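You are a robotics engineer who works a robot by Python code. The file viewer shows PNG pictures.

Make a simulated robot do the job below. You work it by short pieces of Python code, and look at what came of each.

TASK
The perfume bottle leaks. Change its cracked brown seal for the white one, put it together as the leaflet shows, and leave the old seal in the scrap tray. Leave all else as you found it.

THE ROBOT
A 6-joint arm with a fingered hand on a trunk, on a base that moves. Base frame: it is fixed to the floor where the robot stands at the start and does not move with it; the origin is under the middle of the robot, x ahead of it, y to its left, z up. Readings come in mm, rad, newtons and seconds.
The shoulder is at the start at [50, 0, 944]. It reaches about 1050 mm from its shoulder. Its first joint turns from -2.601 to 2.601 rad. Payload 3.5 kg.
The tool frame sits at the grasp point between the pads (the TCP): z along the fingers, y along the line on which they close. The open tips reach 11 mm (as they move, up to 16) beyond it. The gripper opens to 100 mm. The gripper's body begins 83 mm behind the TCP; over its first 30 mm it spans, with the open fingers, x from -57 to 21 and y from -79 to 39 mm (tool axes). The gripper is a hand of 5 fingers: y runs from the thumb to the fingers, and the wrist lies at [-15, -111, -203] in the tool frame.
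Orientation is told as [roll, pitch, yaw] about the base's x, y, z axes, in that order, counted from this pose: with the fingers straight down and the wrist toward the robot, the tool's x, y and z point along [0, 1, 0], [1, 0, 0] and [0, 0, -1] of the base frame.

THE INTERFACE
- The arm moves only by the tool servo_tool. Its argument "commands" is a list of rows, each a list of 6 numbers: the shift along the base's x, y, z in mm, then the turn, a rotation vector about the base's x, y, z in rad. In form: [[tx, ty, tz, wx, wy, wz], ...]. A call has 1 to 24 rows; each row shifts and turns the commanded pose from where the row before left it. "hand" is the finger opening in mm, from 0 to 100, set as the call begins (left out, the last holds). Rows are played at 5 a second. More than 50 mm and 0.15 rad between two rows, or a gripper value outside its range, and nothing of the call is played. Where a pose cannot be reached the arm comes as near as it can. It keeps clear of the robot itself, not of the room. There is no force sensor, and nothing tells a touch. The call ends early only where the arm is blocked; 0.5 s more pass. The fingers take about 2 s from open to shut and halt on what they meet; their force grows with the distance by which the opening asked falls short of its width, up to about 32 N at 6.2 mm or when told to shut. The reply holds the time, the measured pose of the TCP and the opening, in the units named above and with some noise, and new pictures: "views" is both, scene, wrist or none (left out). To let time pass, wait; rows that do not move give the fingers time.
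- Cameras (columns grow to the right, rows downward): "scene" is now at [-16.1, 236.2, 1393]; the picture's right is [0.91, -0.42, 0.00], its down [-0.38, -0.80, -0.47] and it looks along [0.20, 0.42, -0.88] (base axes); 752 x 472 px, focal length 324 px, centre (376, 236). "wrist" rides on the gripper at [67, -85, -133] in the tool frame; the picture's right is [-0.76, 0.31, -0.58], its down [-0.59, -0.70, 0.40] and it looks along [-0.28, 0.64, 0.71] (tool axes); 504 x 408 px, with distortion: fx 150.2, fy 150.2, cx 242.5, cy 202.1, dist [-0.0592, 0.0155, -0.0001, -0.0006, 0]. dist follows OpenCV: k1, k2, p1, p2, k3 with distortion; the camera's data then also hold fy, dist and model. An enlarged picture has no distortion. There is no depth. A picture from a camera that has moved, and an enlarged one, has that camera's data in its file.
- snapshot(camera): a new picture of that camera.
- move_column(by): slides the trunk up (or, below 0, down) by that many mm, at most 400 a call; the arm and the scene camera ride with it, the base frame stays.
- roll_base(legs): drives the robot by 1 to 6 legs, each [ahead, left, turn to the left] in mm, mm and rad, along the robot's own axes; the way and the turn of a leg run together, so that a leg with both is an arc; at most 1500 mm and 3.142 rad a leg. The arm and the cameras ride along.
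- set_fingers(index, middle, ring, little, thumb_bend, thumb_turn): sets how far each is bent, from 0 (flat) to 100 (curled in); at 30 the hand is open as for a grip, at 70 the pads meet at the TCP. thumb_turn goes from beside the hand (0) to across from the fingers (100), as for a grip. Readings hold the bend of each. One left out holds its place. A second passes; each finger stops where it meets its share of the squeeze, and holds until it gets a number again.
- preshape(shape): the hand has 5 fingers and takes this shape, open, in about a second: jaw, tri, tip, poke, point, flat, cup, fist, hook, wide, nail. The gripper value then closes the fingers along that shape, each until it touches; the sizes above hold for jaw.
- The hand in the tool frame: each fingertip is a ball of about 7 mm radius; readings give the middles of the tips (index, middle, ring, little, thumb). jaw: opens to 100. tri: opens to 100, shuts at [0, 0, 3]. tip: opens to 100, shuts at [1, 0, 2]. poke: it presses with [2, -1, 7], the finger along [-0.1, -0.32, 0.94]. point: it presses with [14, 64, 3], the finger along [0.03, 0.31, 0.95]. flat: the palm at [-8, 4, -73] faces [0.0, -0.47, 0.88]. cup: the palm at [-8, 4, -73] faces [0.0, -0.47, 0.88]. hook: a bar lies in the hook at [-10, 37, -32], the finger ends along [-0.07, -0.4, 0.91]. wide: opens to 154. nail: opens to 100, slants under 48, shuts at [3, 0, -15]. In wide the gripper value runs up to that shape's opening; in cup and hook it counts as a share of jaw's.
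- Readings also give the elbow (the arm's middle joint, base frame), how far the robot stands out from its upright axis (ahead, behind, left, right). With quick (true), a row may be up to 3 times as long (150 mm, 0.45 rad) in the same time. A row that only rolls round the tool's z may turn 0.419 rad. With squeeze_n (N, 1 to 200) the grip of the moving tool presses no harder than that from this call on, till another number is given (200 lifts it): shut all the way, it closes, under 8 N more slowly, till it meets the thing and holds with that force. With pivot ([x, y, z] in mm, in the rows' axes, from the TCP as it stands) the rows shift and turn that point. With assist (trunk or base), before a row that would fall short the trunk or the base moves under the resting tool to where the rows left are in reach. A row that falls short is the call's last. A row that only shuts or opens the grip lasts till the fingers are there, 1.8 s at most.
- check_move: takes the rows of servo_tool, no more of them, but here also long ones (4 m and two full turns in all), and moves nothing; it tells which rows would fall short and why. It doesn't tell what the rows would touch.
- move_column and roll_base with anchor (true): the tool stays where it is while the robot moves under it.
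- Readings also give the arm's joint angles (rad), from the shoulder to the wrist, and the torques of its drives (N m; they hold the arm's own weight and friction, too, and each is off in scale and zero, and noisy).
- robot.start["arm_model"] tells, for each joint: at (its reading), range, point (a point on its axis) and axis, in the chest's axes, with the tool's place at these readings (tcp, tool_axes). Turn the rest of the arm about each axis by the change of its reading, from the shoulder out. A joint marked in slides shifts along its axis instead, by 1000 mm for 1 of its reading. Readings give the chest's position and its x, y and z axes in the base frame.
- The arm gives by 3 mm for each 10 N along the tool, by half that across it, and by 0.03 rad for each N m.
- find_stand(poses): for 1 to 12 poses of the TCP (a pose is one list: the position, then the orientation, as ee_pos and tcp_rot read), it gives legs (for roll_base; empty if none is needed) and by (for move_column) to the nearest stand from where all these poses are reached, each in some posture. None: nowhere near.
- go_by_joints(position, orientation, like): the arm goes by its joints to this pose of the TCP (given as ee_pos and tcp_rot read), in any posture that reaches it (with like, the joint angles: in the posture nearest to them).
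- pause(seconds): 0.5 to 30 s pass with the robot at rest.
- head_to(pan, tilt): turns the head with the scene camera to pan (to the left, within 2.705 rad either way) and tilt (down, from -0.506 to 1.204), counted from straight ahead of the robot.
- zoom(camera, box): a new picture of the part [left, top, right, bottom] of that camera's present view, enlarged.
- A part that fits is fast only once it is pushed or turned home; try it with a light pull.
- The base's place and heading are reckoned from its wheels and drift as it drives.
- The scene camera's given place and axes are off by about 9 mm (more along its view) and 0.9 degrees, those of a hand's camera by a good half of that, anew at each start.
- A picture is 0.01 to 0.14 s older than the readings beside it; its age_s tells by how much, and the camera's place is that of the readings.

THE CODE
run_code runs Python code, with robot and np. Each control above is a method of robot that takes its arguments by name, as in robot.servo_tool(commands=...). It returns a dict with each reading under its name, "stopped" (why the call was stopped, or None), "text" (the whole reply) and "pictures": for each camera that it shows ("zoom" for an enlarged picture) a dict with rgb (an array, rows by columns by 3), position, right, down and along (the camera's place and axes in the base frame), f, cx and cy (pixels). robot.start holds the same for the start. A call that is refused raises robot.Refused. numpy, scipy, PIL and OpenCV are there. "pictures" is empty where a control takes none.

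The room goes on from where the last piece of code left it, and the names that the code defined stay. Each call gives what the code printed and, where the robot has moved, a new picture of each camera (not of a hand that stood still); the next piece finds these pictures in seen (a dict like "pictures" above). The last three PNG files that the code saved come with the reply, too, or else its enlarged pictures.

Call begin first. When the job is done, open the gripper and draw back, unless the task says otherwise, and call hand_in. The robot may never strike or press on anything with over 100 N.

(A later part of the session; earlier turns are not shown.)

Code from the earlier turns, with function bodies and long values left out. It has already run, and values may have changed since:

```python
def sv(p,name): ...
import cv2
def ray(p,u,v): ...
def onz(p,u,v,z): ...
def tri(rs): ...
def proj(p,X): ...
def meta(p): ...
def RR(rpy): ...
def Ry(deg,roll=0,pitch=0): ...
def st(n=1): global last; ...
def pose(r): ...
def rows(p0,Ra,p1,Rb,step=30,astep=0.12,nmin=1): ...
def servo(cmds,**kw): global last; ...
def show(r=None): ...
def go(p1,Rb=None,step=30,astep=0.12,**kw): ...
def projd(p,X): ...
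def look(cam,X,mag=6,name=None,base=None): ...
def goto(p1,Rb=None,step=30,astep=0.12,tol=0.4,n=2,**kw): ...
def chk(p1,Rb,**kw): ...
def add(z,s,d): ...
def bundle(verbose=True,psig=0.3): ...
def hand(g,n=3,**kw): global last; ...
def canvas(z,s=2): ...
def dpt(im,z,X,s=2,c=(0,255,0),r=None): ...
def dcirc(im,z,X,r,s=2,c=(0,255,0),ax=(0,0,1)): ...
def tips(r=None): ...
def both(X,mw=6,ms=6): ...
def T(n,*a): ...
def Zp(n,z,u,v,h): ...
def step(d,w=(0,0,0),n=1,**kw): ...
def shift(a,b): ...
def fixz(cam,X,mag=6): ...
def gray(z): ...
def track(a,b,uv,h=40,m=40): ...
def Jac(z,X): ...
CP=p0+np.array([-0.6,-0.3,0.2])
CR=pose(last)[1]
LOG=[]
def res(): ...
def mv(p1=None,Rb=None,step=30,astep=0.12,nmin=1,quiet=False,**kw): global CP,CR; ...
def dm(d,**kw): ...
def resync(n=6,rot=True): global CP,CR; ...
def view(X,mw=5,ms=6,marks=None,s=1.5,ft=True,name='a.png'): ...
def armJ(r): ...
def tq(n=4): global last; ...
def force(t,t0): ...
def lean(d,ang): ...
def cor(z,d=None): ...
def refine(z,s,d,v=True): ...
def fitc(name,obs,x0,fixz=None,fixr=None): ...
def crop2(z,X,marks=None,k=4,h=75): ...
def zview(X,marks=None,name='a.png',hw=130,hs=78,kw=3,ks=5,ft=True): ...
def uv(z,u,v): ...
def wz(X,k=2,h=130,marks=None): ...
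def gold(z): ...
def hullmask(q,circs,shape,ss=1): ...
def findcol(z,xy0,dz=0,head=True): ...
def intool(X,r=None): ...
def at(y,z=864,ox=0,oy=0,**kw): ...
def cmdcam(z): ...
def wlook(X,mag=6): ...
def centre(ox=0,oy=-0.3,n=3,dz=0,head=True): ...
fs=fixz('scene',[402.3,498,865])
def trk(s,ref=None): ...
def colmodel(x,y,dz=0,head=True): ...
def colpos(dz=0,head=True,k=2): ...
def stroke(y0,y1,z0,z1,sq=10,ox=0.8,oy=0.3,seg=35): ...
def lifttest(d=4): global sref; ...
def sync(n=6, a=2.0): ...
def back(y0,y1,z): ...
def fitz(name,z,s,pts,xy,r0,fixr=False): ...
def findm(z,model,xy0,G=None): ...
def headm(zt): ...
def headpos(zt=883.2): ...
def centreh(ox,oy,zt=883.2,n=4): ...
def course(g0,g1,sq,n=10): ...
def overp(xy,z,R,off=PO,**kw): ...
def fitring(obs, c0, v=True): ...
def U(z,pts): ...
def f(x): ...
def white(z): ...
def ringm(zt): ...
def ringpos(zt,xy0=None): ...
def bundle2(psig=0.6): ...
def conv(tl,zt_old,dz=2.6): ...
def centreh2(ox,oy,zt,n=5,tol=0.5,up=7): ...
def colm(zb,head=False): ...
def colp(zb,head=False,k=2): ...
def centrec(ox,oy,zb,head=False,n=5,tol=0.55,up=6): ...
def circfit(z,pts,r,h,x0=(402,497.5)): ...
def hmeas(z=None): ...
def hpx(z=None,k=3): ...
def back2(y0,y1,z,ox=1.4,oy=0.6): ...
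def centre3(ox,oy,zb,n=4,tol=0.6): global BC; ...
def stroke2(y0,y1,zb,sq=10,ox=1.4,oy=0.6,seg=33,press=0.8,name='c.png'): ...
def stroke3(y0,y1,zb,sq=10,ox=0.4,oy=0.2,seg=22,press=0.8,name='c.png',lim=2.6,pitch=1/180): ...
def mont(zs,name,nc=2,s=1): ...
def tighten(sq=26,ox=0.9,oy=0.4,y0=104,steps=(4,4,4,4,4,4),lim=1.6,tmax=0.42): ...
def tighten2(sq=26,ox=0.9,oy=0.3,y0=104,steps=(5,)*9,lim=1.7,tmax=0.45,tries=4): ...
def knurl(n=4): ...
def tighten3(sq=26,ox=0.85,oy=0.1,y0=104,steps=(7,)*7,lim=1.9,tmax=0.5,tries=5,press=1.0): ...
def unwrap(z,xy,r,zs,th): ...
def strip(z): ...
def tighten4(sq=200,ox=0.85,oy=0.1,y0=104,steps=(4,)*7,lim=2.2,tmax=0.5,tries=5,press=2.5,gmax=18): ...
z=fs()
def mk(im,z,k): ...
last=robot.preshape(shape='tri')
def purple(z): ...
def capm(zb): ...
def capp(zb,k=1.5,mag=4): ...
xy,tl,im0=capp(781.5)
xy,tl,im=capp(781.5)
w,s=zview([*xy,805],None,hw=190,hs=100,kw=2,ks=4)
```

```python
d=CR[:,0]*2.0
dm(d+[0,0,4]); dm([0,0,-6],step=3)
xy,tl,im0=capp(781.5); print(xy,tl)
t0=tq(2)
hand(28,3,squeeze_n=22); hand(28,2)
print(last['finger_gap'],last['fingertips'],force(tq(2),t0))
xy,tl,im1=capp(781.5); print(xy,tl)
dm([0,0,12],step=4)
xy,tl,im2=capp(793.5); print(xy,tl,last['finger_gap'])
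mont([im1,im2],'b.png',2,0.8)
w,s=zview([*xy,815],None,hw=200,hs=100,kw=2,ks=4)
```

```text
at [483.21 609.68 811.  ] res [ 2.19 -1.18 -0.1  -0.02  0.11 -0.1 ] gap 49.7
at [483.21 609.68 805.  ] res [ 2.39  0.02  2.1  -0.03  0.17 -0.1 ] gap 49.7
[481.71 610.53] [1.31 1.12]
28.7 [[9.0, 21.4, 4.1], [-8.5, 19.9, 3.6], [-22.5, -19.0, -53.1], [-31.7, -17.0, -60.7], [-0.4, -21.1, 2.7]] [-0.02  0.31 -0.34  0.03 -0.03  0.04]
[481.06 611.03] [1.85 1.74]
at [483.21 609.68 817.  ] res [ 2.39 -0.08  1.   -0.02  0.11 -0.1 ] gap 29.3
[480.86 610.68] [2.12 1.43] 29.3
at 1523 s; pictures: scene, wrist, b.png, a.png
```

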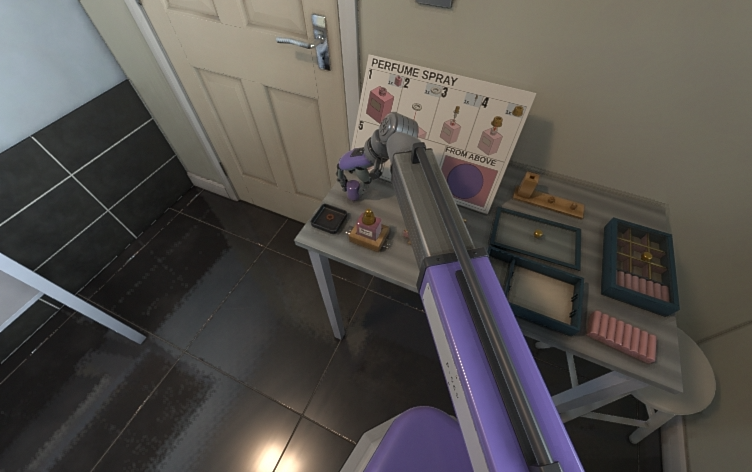

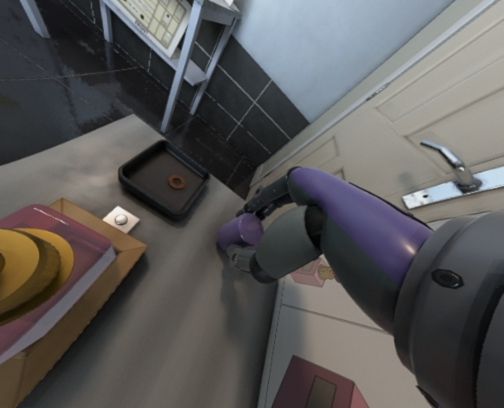

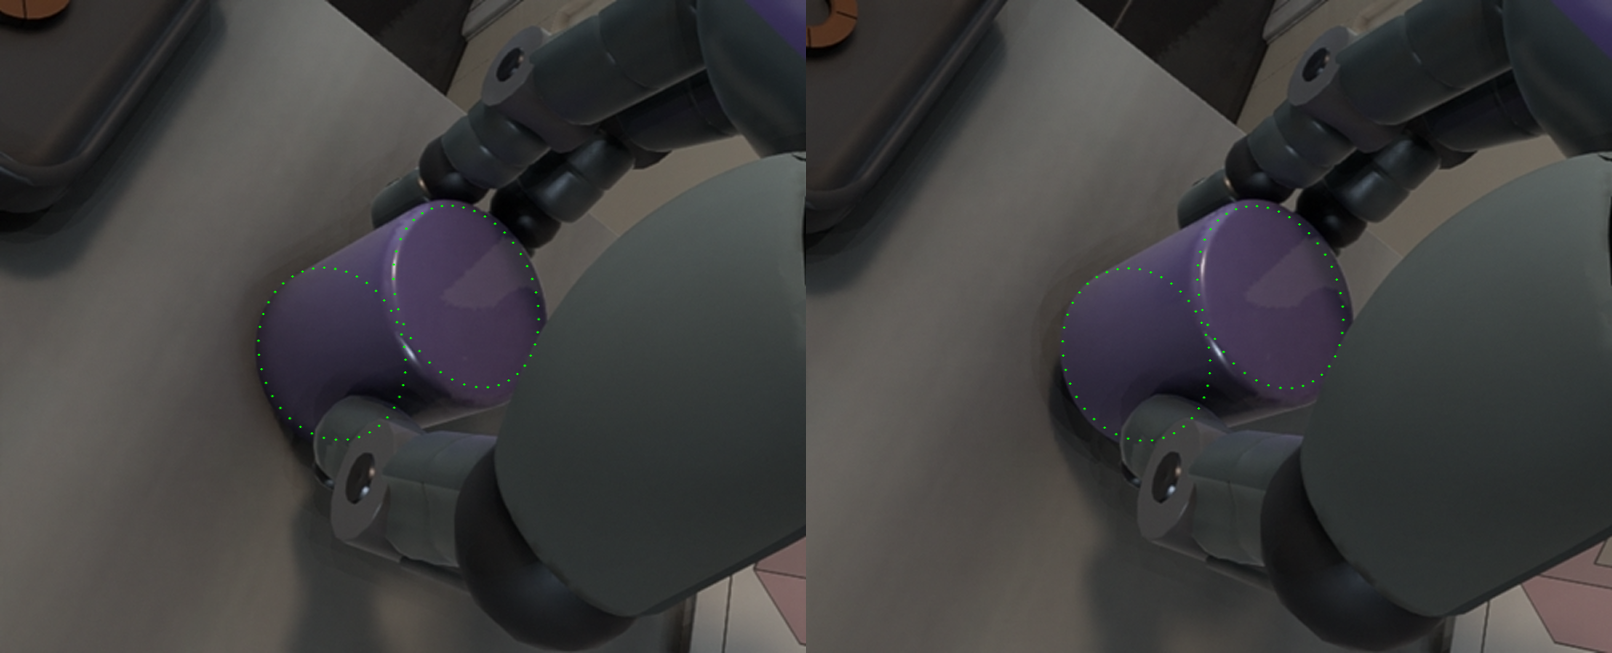

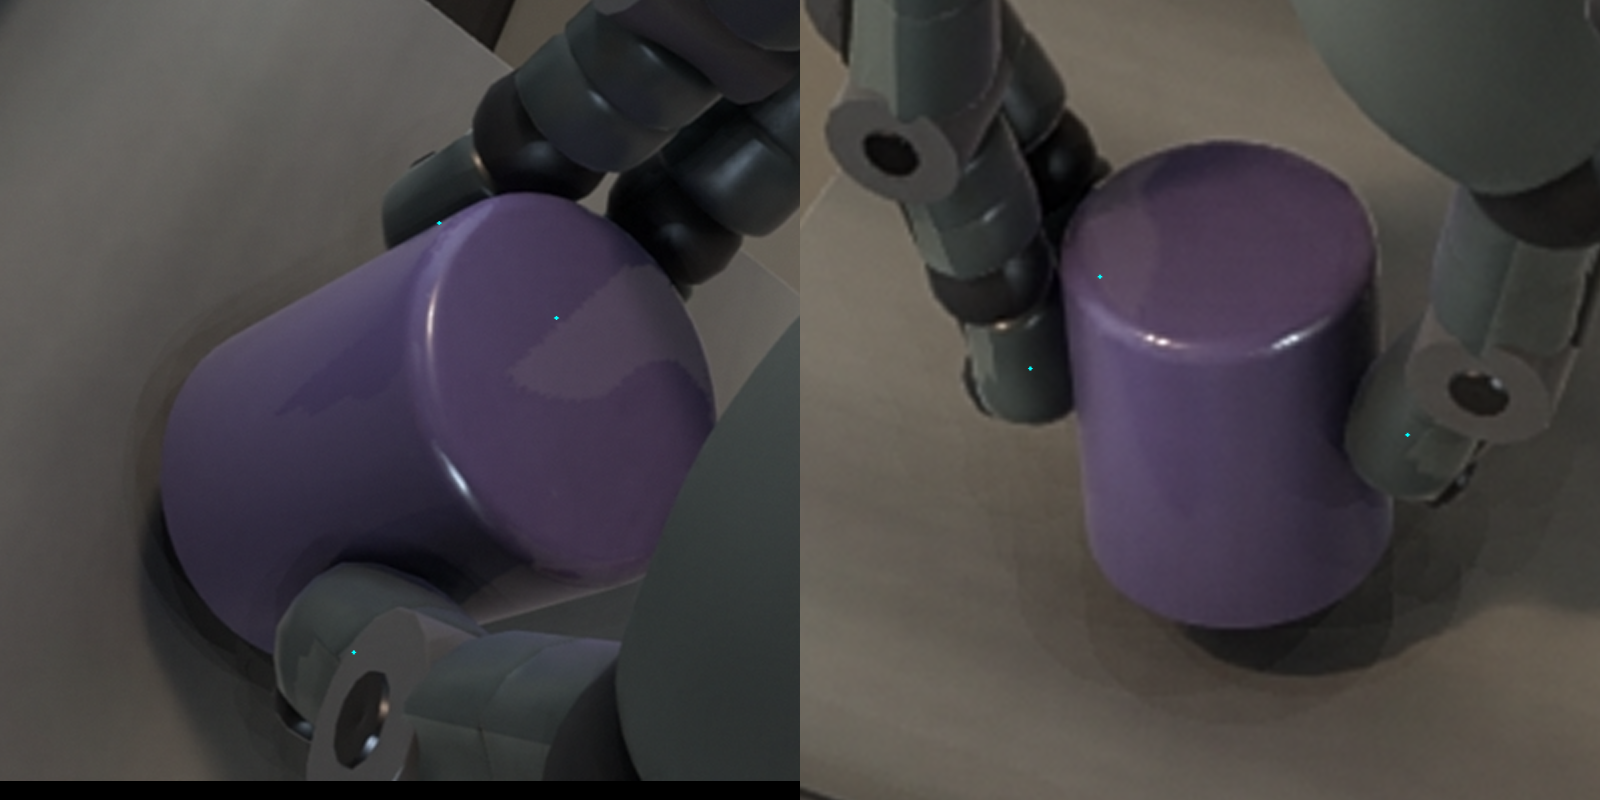

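```python
hand(20,3,squeeze_n=22); print(last['finger_gap'],last['fingertips'])
xy,tl,im=capp(CP[2]-23.5); print(xy,tl)
LOG.clear()
mv([CP[0],CP[1],935],step=20); mv([445,555,935],step=20)
overp([402.6,498.4],935,Ry(101),off=tl,step=20); dm([0,0,-15],step=5)
xy,tl,im=capp(CP[2]-23.5); print(xy,tl,last['finger_gap'])
def mk(im,z,k):
    for zz in np.arange(850,945,5): dpt(im,z,[402.4,498.4,zz],s=k,c=(255,0,0))
w,s=both([402,498,893],4,6)
def two(w,s,X,marks,hw=200,hs=150,kw=2,ks=3,name='a.png'):
    a,oa=crop2(w,X,marks,kw,hw);b,ob=crop2(s,X,marks,ks,hs)
    w['crop']=(oa,kw,0); s['crop']=(ob,ks,max(a.shape[1],b.shape[1])); mont([a,b],name,2)
two(w,s,[402,498,893],mk,150,150,3,3)
```

```text
26.8 [[9.0, 21.6, 3.1], [-8.7, 20.5, 4.2], [-23.4, -18.5, -54.9], [-32.4, -17.2, -62.0], [-1.3, -21.8, 1.7]]
[481.21 610.83] [1.74 1.51]
at [483.21 609.68 935.  ] res [ 1.89 -2.08 -0.9  -0.03  0.17 -0.1 ] gap 27.0
at [445. 555. 935.] res [ 2.   -1.7  -0.2   0.03  0.12 -0.1 ] gap 27.0
at [404.6  497.25 935.  ] res [ 2.7  -0.75  0.5   0.03  0.12 -0.1 ] gap 27.0
at [404.6  497.25 920.  ] res [ 1.5  -0.95  1.8  -0.03  0.17 -0.1 ] gap 27.0
[402.25 498.25] [2.12 1.43] 27.0
at 1529 s; pictures: scene, wrist, a.png
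```

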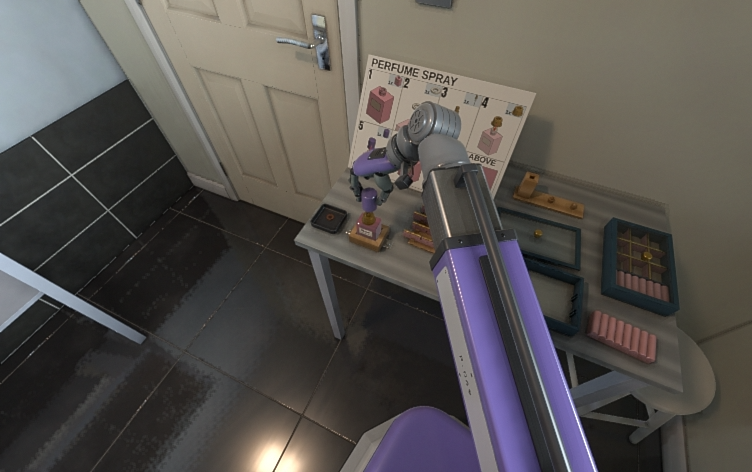

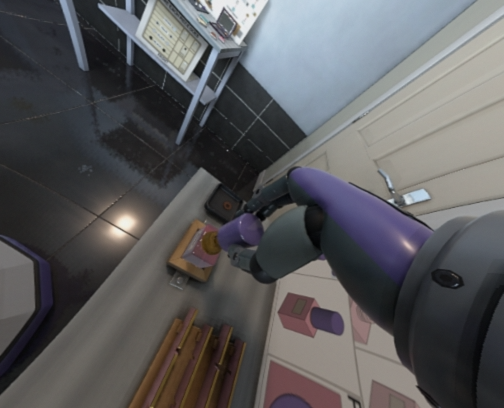

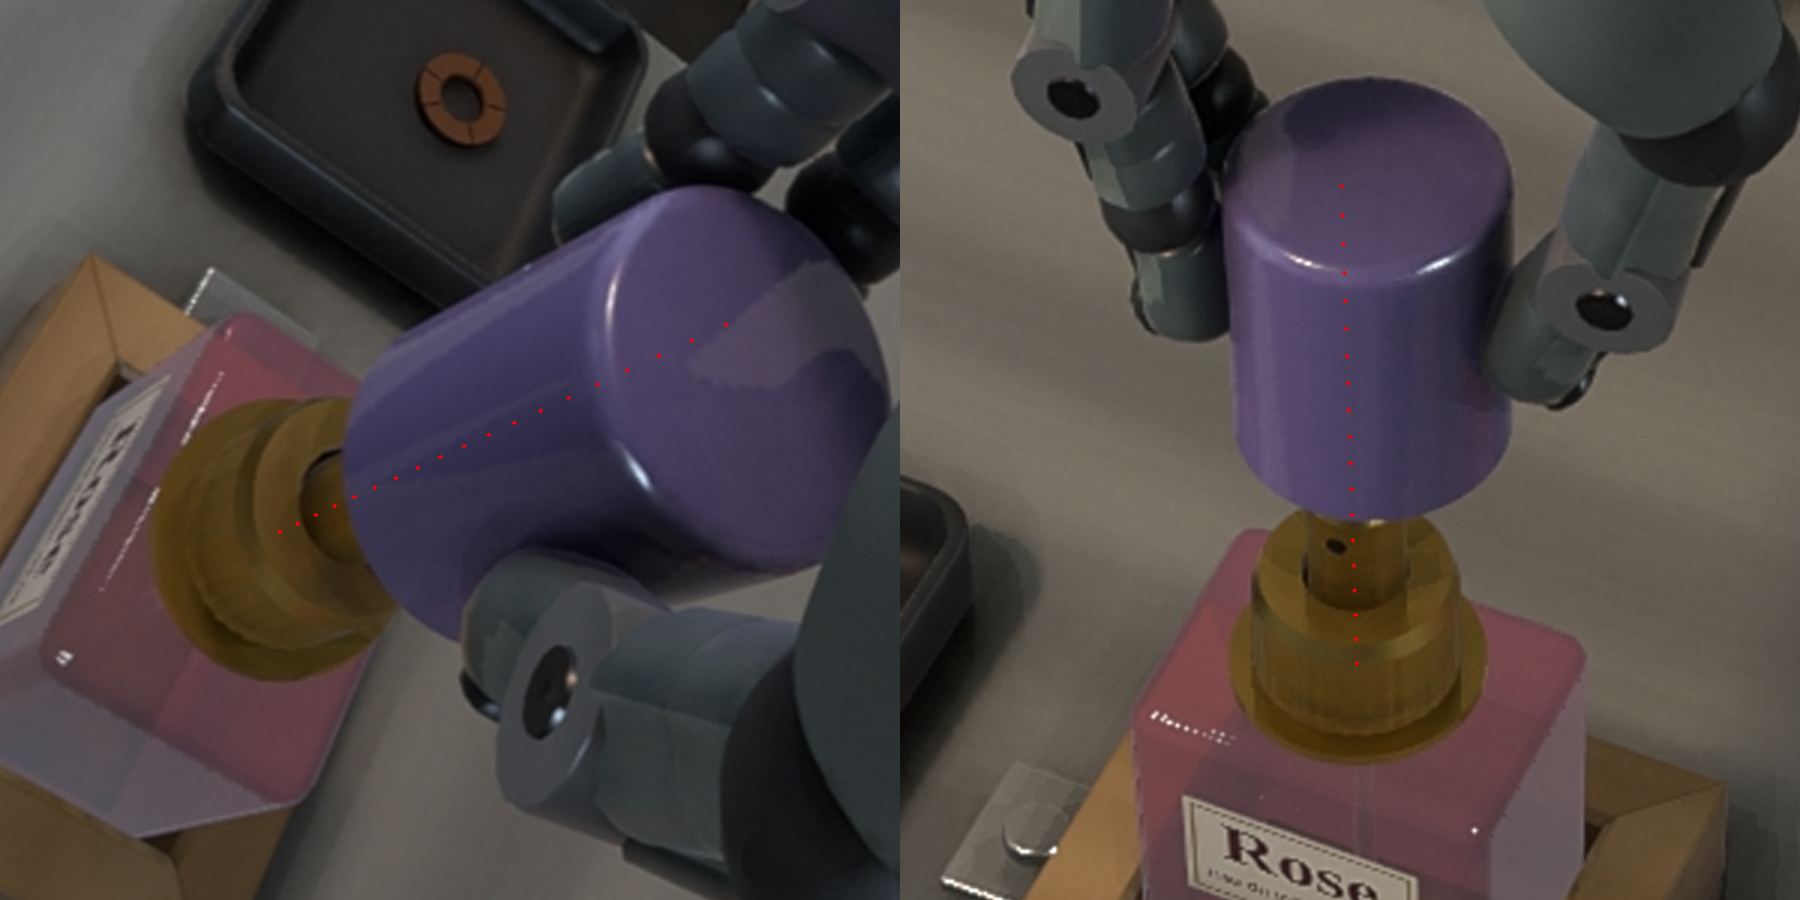

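```python
fw=[(275,399),(220,410),(175,450),(153,510),(152,560),(172,620),(215,665),(280,682),(335,668),(375,640)]
fsn=[(1229,655),(1238,705),(1275,745),(1320,761),(1360,765),(1410,757),(1455,730),(1483,690),(1488,655)]
cw=[(385,350),(360,385),(346,430),(345,480),(356,530),(385,585),(420,618),(452,637)]
cs=[(1237,440),(1250,470),(1285,500),(1330,516),(1375,520),(1425,513),(1470,493),(1500,462),(1510,430)]
a=circfit(w,fw,17,851.3); b=circfit(s,fsn,17,850.8); print(a,b)
for h in (895,896.5,898,899.5):
    c=circfit(w,cw,17.3,h); d=circfit(s,cs,17.3,h); print(h,c[0]-a[0],d[0]-b[0],np.abs(c[1]).max(),np.abs(d[1]).max())
for h in (937,938.5,940,941.5):
    print(h,onz(cor(w),*uv(w,745,372)[1:],h)[:2]-a[0],onz(cor(s),*uv(s,1368,172)[1:],h)[:2]-b[0])
```

```text
(array([402.75, 497.59]), array([ 0.18,  0.35,  0.19, -0.18, -0.13,  0.14,  0.28,  0.01, -0.05,  0.42])) (array([402.08, 498.  ]), array([-0.08, -0.01,  0.21, -0.1 , -0.09,  0.07, -0.06, -0.02,  0.05]))
895 [3.83 0.57] [4.83 0.07] 0.13 0.29
896.5 [ 3.47 -0.16] [ 3.83 -0.68] 0.1 0.28
898 [ 3.11 -0.89] [ 2.83 -1.44] 0.07 0.26
899.5 [ 2.75 -1.61] [ 1.82 -2.19] 0.09 0.25
937 [4.75 1.  ] [6.26 0.93]
938.5 [ 4.08 -0.21] [5.12 0.07]
940 [ 3.42 -1.42] [ 3.98 -0.79]
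941.5 [ 2.75 -2.63] [ 2.83 -1.65]
at 1529 s; pictures: none, as the robot has not moved
```

```python
dm([-3.0,1.1,0]); dm([0,0,-10],step=4)
t0=tq(3)
dm([0,0,-13.5],step=3.5); print(force(tq(2),t0))
w,s=both([402,498,875],4,6)
two(w,s,[402,498,872],None,110,110,4,4)
```

```text
at [401.6  498.35 920.  ] res [ 2.4  -0.05  1.9  -0.02  0.11 -0.1 ] gap 27.0
at [401.6  498.35 910.  ] res [-0.4  -0.35  0.7  -0.02  0.11 -0.1 ] gap 27.0
at [401.6  498.35 896.5 ] res [ 0.4  -0.35  1.7  -0.03  0.17 -0.1 ] gap 25.6
[-0.29 -0.11 -0.09  0.02  0.   -0.08]
at 1533 s; pictures: scene, wrist, a.png
```

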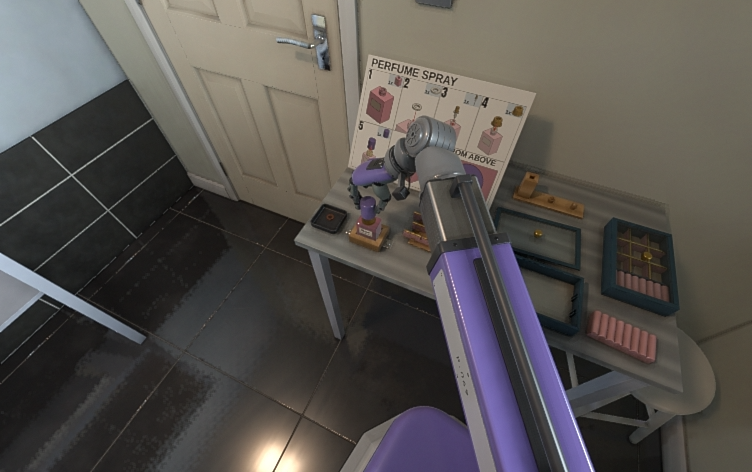

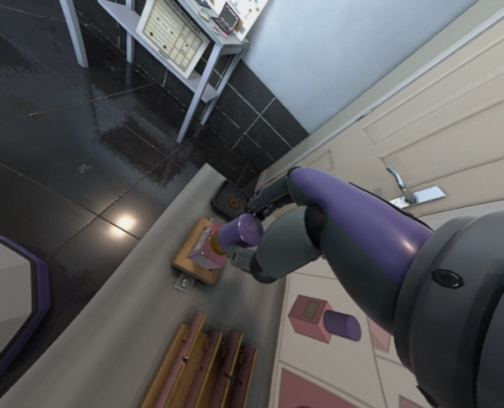

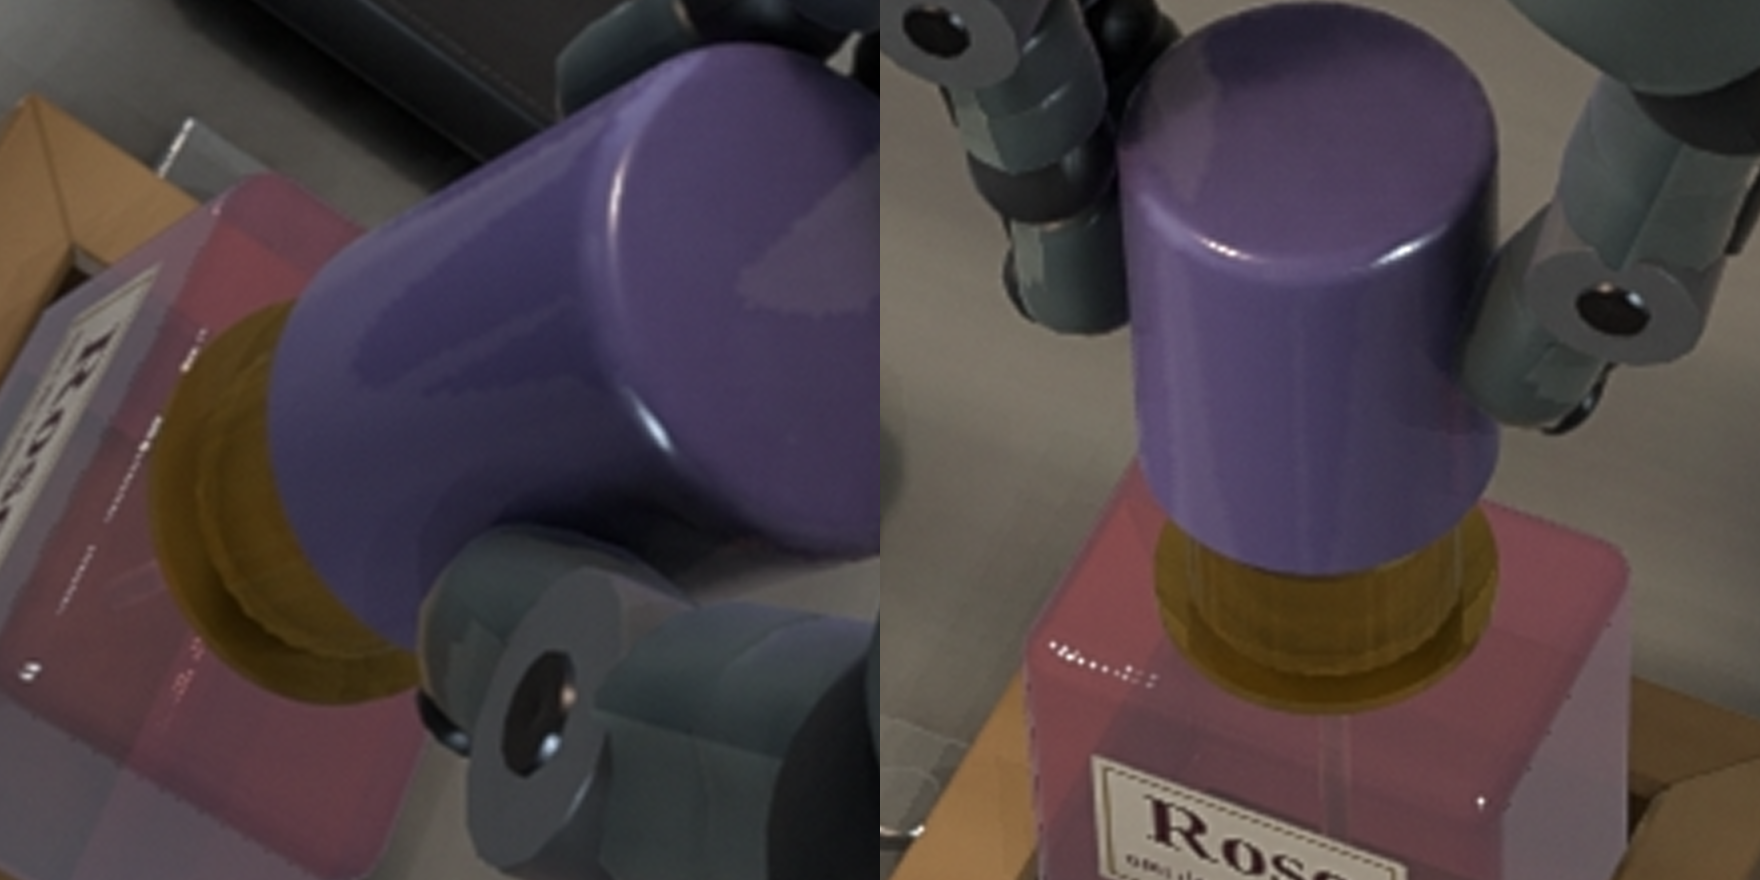

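```python
fw=[(280,303),(235,325),(185,380),(156,445),(150,500),(165,575),(205,645),(265,692),(335,705),(400,692)]
fsn=[(1154,570),(1165,630),(1205,680),(1260,707),(1325,716),(1390,707),(1450,675),(1488,625),(1499,570)]
cw=[(318,272),(290,315),(272,375),(270,430),(285,495),(320,565),(365,620),(410,650)]
cs=[(1139,460),(1155,500),(1200,545),(1260,570),(1320,576),(1385,569),(1445,540),(1485,500),(1500,455)]
a=circfit(w,fw,17,851.3); b=circfit(s,fsn,17,850.8); print(a,b)
for h in (871,872,873,874,875):
    c=circfit(w,cw,17.3,h); d=circfit(s,cs,17.3,h); print(h,c[0]-a[0],d[0]-b[0],np.abs(c[1]).max(),np.abs(d[1]).max())
```

```text
(array([403.65, 499.07]), array([ 0.23, -0.03, -0.33, -0.1 ,  0.02,  0.04,  0.18,  0.2 , -0.17, -0.18])) (array([402.07, 497.93]), array([-0.05, -0.13,  0.06,  0.01, -0.06,  0.08,  0.03, -0.15, -0.05]))
871 [-0.02  1.6 ] [0.84 0.8 ] 0.39 0.3
872 [-0.27  1.11] [0.21 0.32] 0.35 0.29
873 [-0.51  0.63] [-0.42 -0.17] 0.32 0.28
874 [-0.76  0.14] [-1.05 -0.65] 0.28 0.27
875 [-1.01 -0.34] [-1.68 -1.14] 0.25 0.26
at 1533 s; pictures: none, as the robot has not moved
```

```python
ims=[]
dm([0.4,-0.2,-3],step=1.5)
for d in (3,4,4,3):
    dm([0,0,-d],step=1.5,quiet=True); F=force(tq(2),t0); print(CP[2],F,LOG[-1][:3],last['fingertips'][0],last['fingertips'][4])
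    ims.append(fs()['rgb'][110:370,280:470])
    if F[2]<-6: break
mont(ims,'c.png',4,2.4)
```

```text
at [402.   498.15 893.5 ] res [ 0.5  -1.35  1.5  -0.02  0.11 -0.1 ] gap 25.6
890.5 [-0.31 -0.22 -0.14  0.05 -0.03 -0.01] [ 0.4  -0.85  1.5 ] [7.9, 21.2, 3.9] [-0.7, -21.0, 3.2]
886.5 [ 0.1  -0.5  -0.01  0.06 -0.03 -0.05] [1.2  0.95 0.5 ] [7.9, 21.2, 3.9] [-0.7, -21.0, 3.2]
882.5 [-0.08 -0.64 -0.07  0.06 -0.01 -0.05] [ 1.   -0.75  1.7 ] [7.9, 21.2, 3.9] [-0.7, -21.0, 3.2]
879.5 [-0.13 -0.58 -0.07  0.05 -0.04 -0.07] [ 1.4  -0.75  1.8 ] [7.9, 21.2, 3.9] [0.3, -20.6, 3.5]
at 1540 s; pictures: scene, wrist, c.png
```

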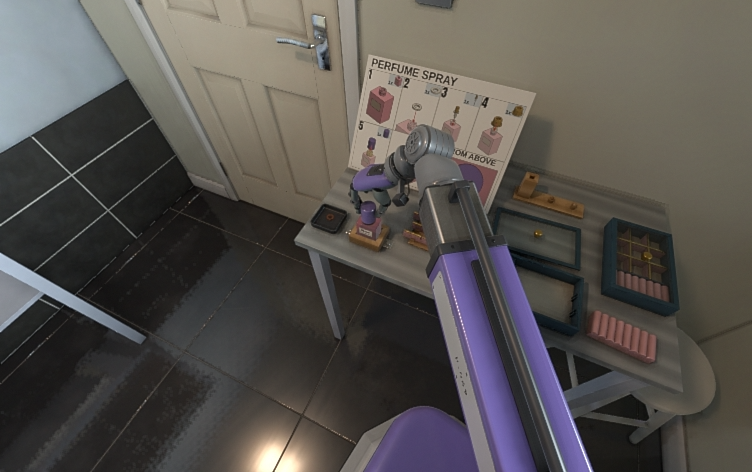

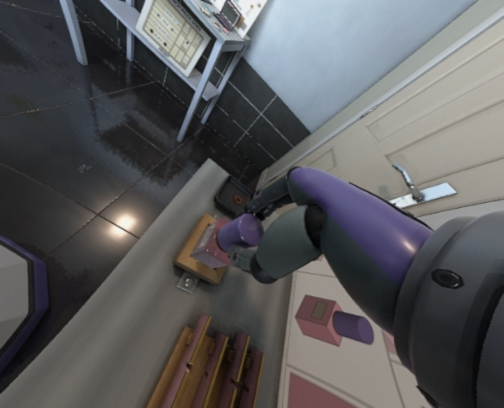

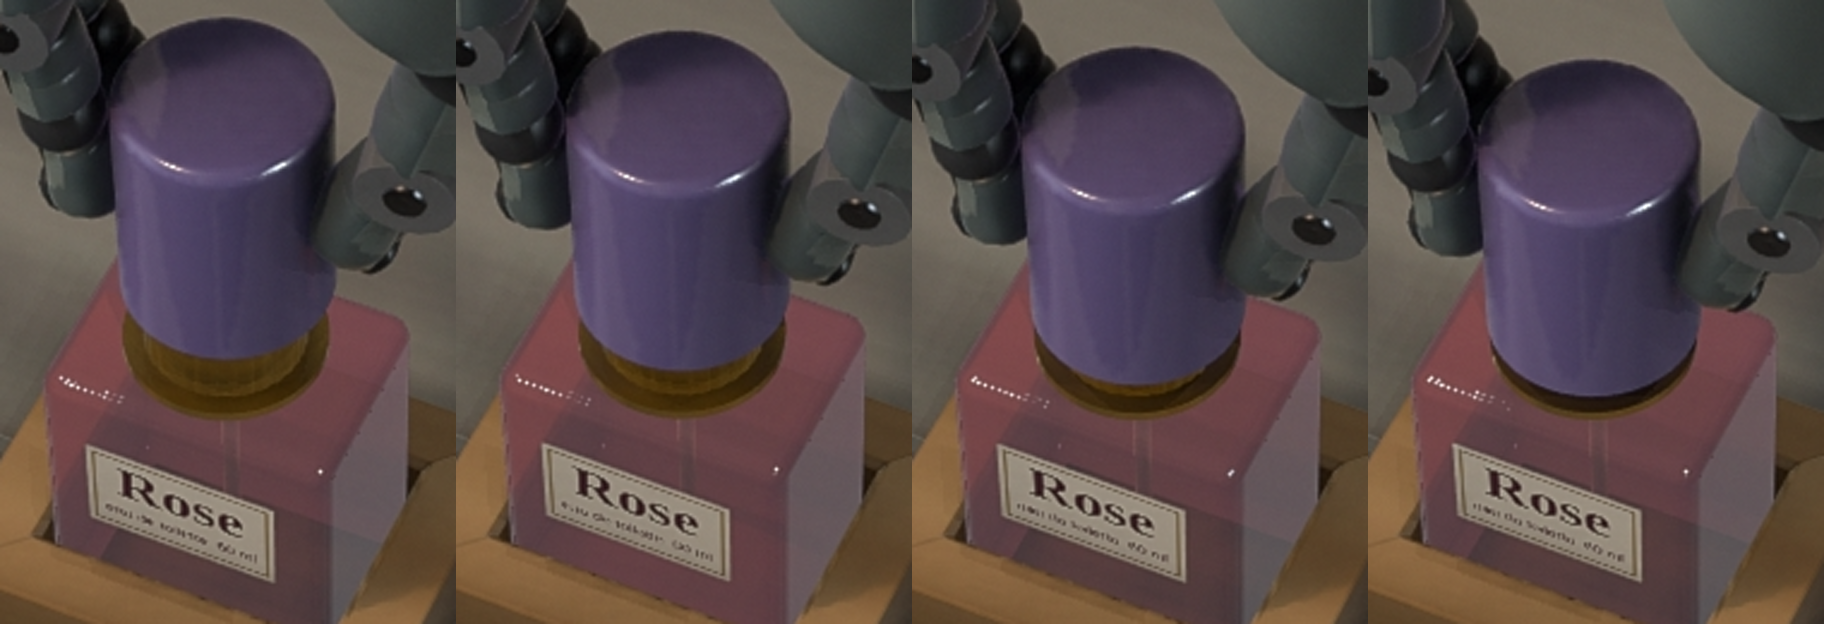

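```python
ims=[]
for d in (2,2,2,2,2,2,1.5,1.5):
    dm([0,0,-d],step=1.0,quiet=True); F=force(tq(2),t0); print(CP[2],F,LOG[-1][:3],last['fingertips'][0],last['fingertips'][4])
    ims.append(fs()['rgb'][130:330,300:450])
    if F[2]<-17: break
mont(ims,'c.png',4,3)
```

```text
877.5 [ 0.09  0.23 -0.14  0.07 -0.03 -0.03] [ 1.2  -0.95  2.2 ] [7.9, 21.2, 3.9] [0.3, -20.6, 3.5]
875.5 [-0.86 -0.43 -1.12  0.07 -0.05 -0.02] [1.   0.65 1.1 ] [8.9, 19.2, 4.0] [-0.2, -21.8, 2.4]
873.5 [-2.31  0.36 -5.18  0.06 -0.06 -0.05] [0.8  0.65 2.8 ] [8.9, 19.2, 4.0] [-0.2, -21.8, 2.4]
871.5 [ -2.32  -0.84 -12.34   0.15   0.05  -0.04] [-0.2   0.15  4.9 ] [8.9, 19.2, 4.0] [-0.2, -21.2, 3.3]
869.5 [ -4.03   1.31 -15.04   0.14   0.02  -0.03] [-0.5   0.25  6.4 ] [8.9, 19.2, 4.0] [0.1, -22.4, 2.8]
867.5 [ -1.71   2.11 -18.52   0.19   0.07  -0.06] [ 0.8  -0.65  6.7 ] [8.8, 20.0, 3.1] [0.0, -21.7, 1.4]
at 1548 s; pictures: scene, wrist, c.png
```

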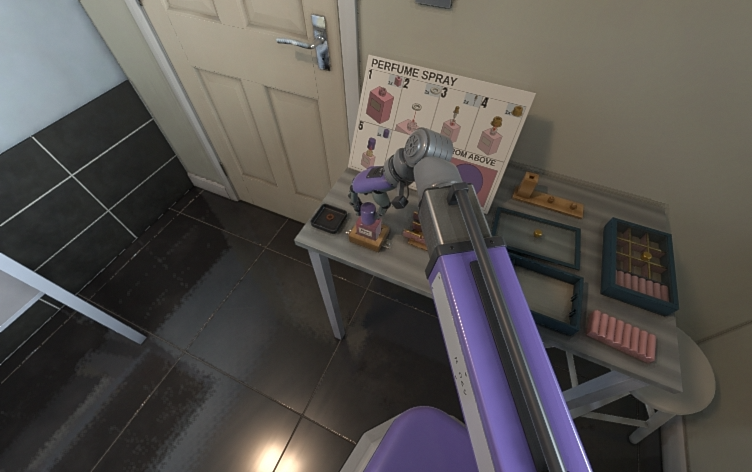

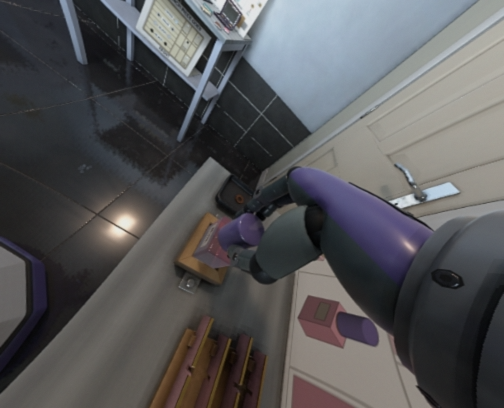

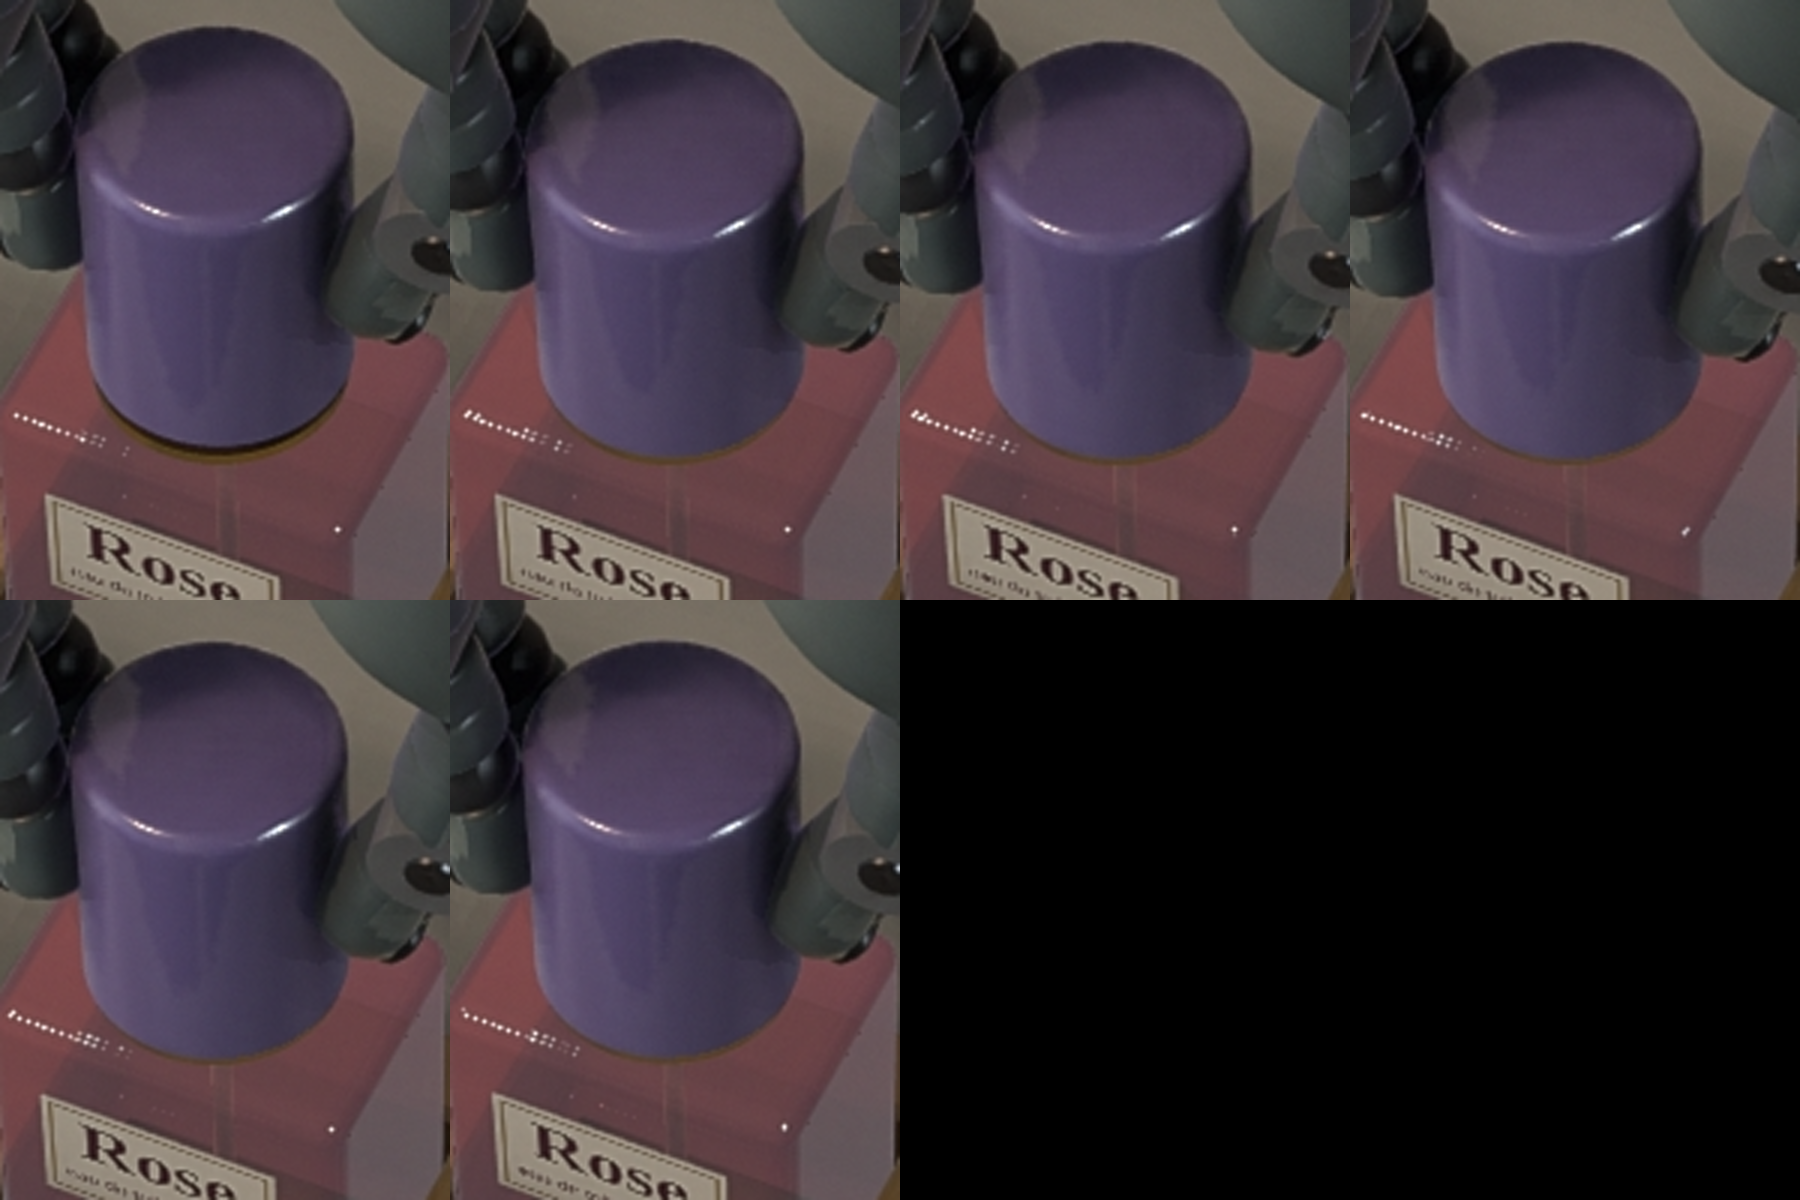

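```python
mv([CP[0],CP[1],874.5],step=1.5); print(force(tq(2),t0)); a=fs()
mv([CP[0],CP[1],880],step=1.5); print(force(tq(3),t0)); b=fs()
mont([a['rgb'][130:420,250:500],b['rgb'][130:420,250:500]],'c.png',2,3)
```

```text
at [402.   498.15 874.5 ] res [ 0.4  -0.35  1.9  -0.02  0.11 -0.04] gap 27.2
[-1.12 -1.38 -1.86  0.08 -0.06 -0.08]
at [402.   498.15 880.  ] res [ 0.3   0.25  0.8  -0.13  0.09 -0.04] gap 25.9
[-0.43 -0.73  2.07  0.04 -0.05 -0.05]
at 1553 s; pictures: scene, wrist, c.png
```

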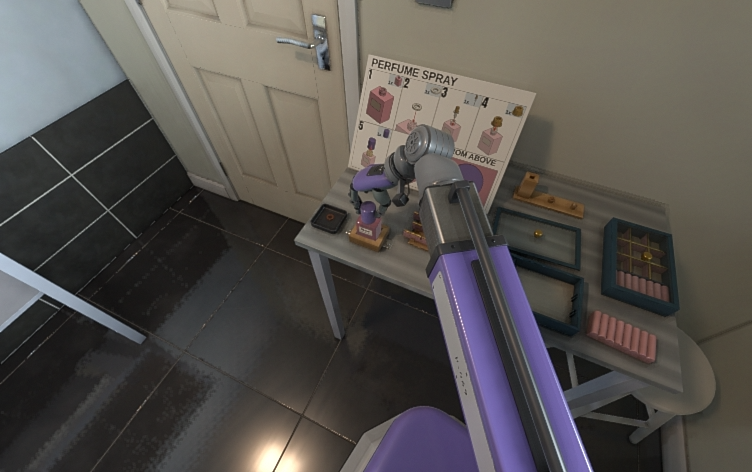

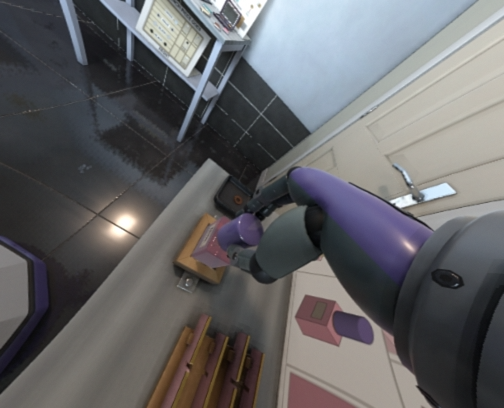

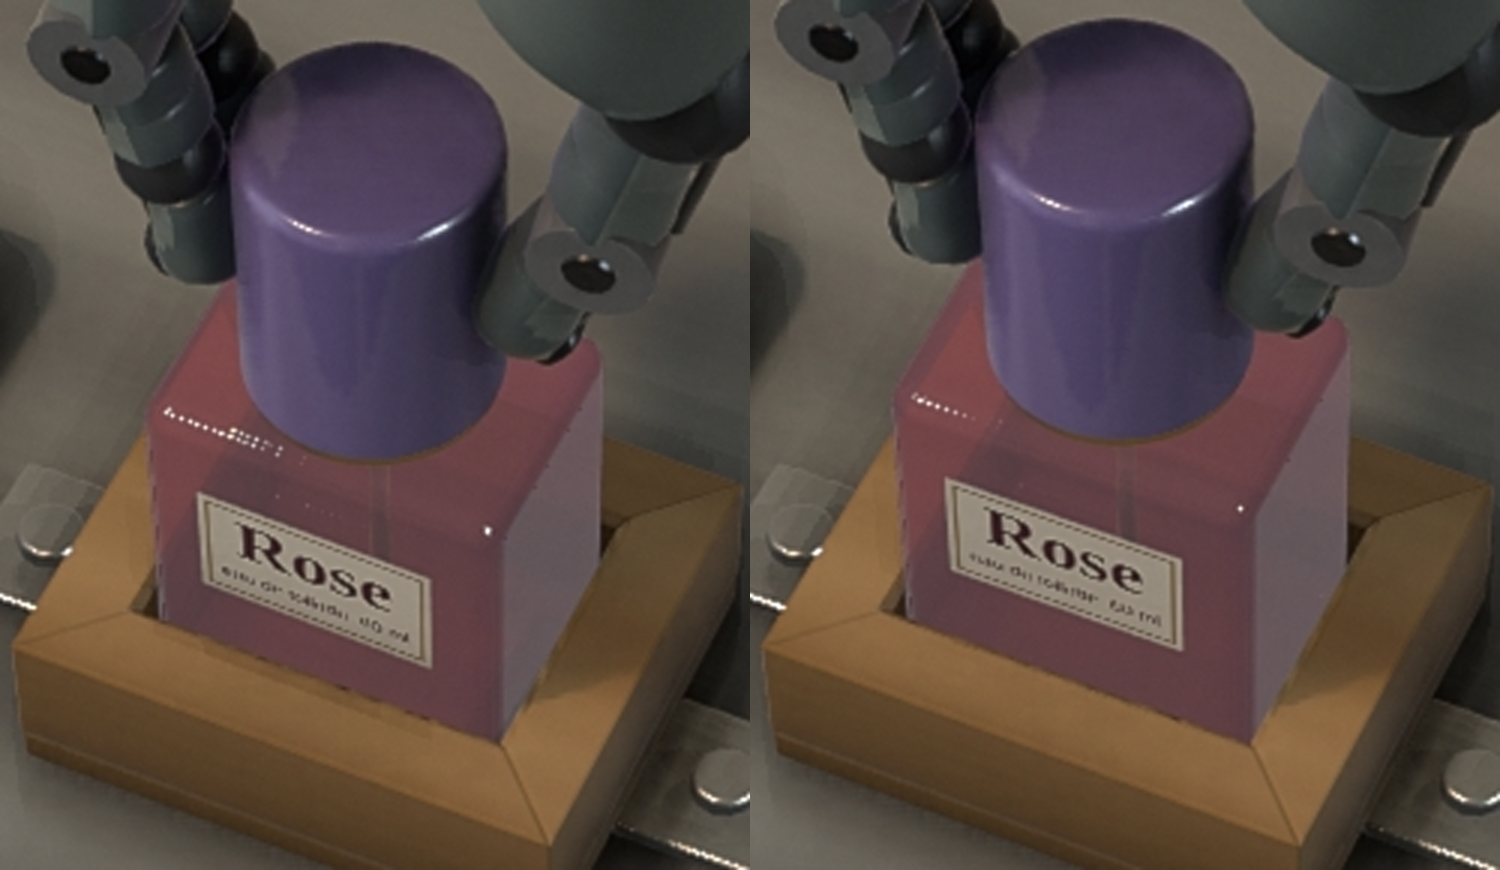

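```python
mv([CP[0],CP[1],871],step=1.2); print(force(tq(2),t0))
mv([CP[0],CP[1],874.5],step=1.2); print(force(tq(2),t0))
hand(40,3); hand(62,3)
mv([CP[0],CP[1],905],step=6); mv([CP[0],CP[1],960],step=15)
w,s=both([402,498,845],4,6)
def mk(im,z,k):
    for zz in np.arange(850,896,5): dpt(im,z,[402.2,498.2,zz],s=k,c=(255,0,0))
two(w,s,[402,498,845],mk,150,150,3,3)
```

```text
at [402.   498.15 871.  ] res [ 0.2   0.15  5.4  -0.02  0.11 -0.04] gap 25.8
[ 0.57  1.7  -9.61  0.17  0.03 -0.04]
at [402.   498.15 874.5 ] res [ 1.2   0.35  3.    0.09  0.13 -0.16] gap 25.9
[ 0.03  0.31 -1.56  0.06 -0.03 -0.07]
at [402.   498.15 905.  ] res [ 1.2  -0.85  4.1  -0.04  0.23 -0.16] gap 62.8
at [402.   498.15 960.  ] res [-0.4  -1.55  1.7  -0.04  0.23 -0.16] gap 62.8
at 1562 s; pictures: scene, wrist, a.png
```

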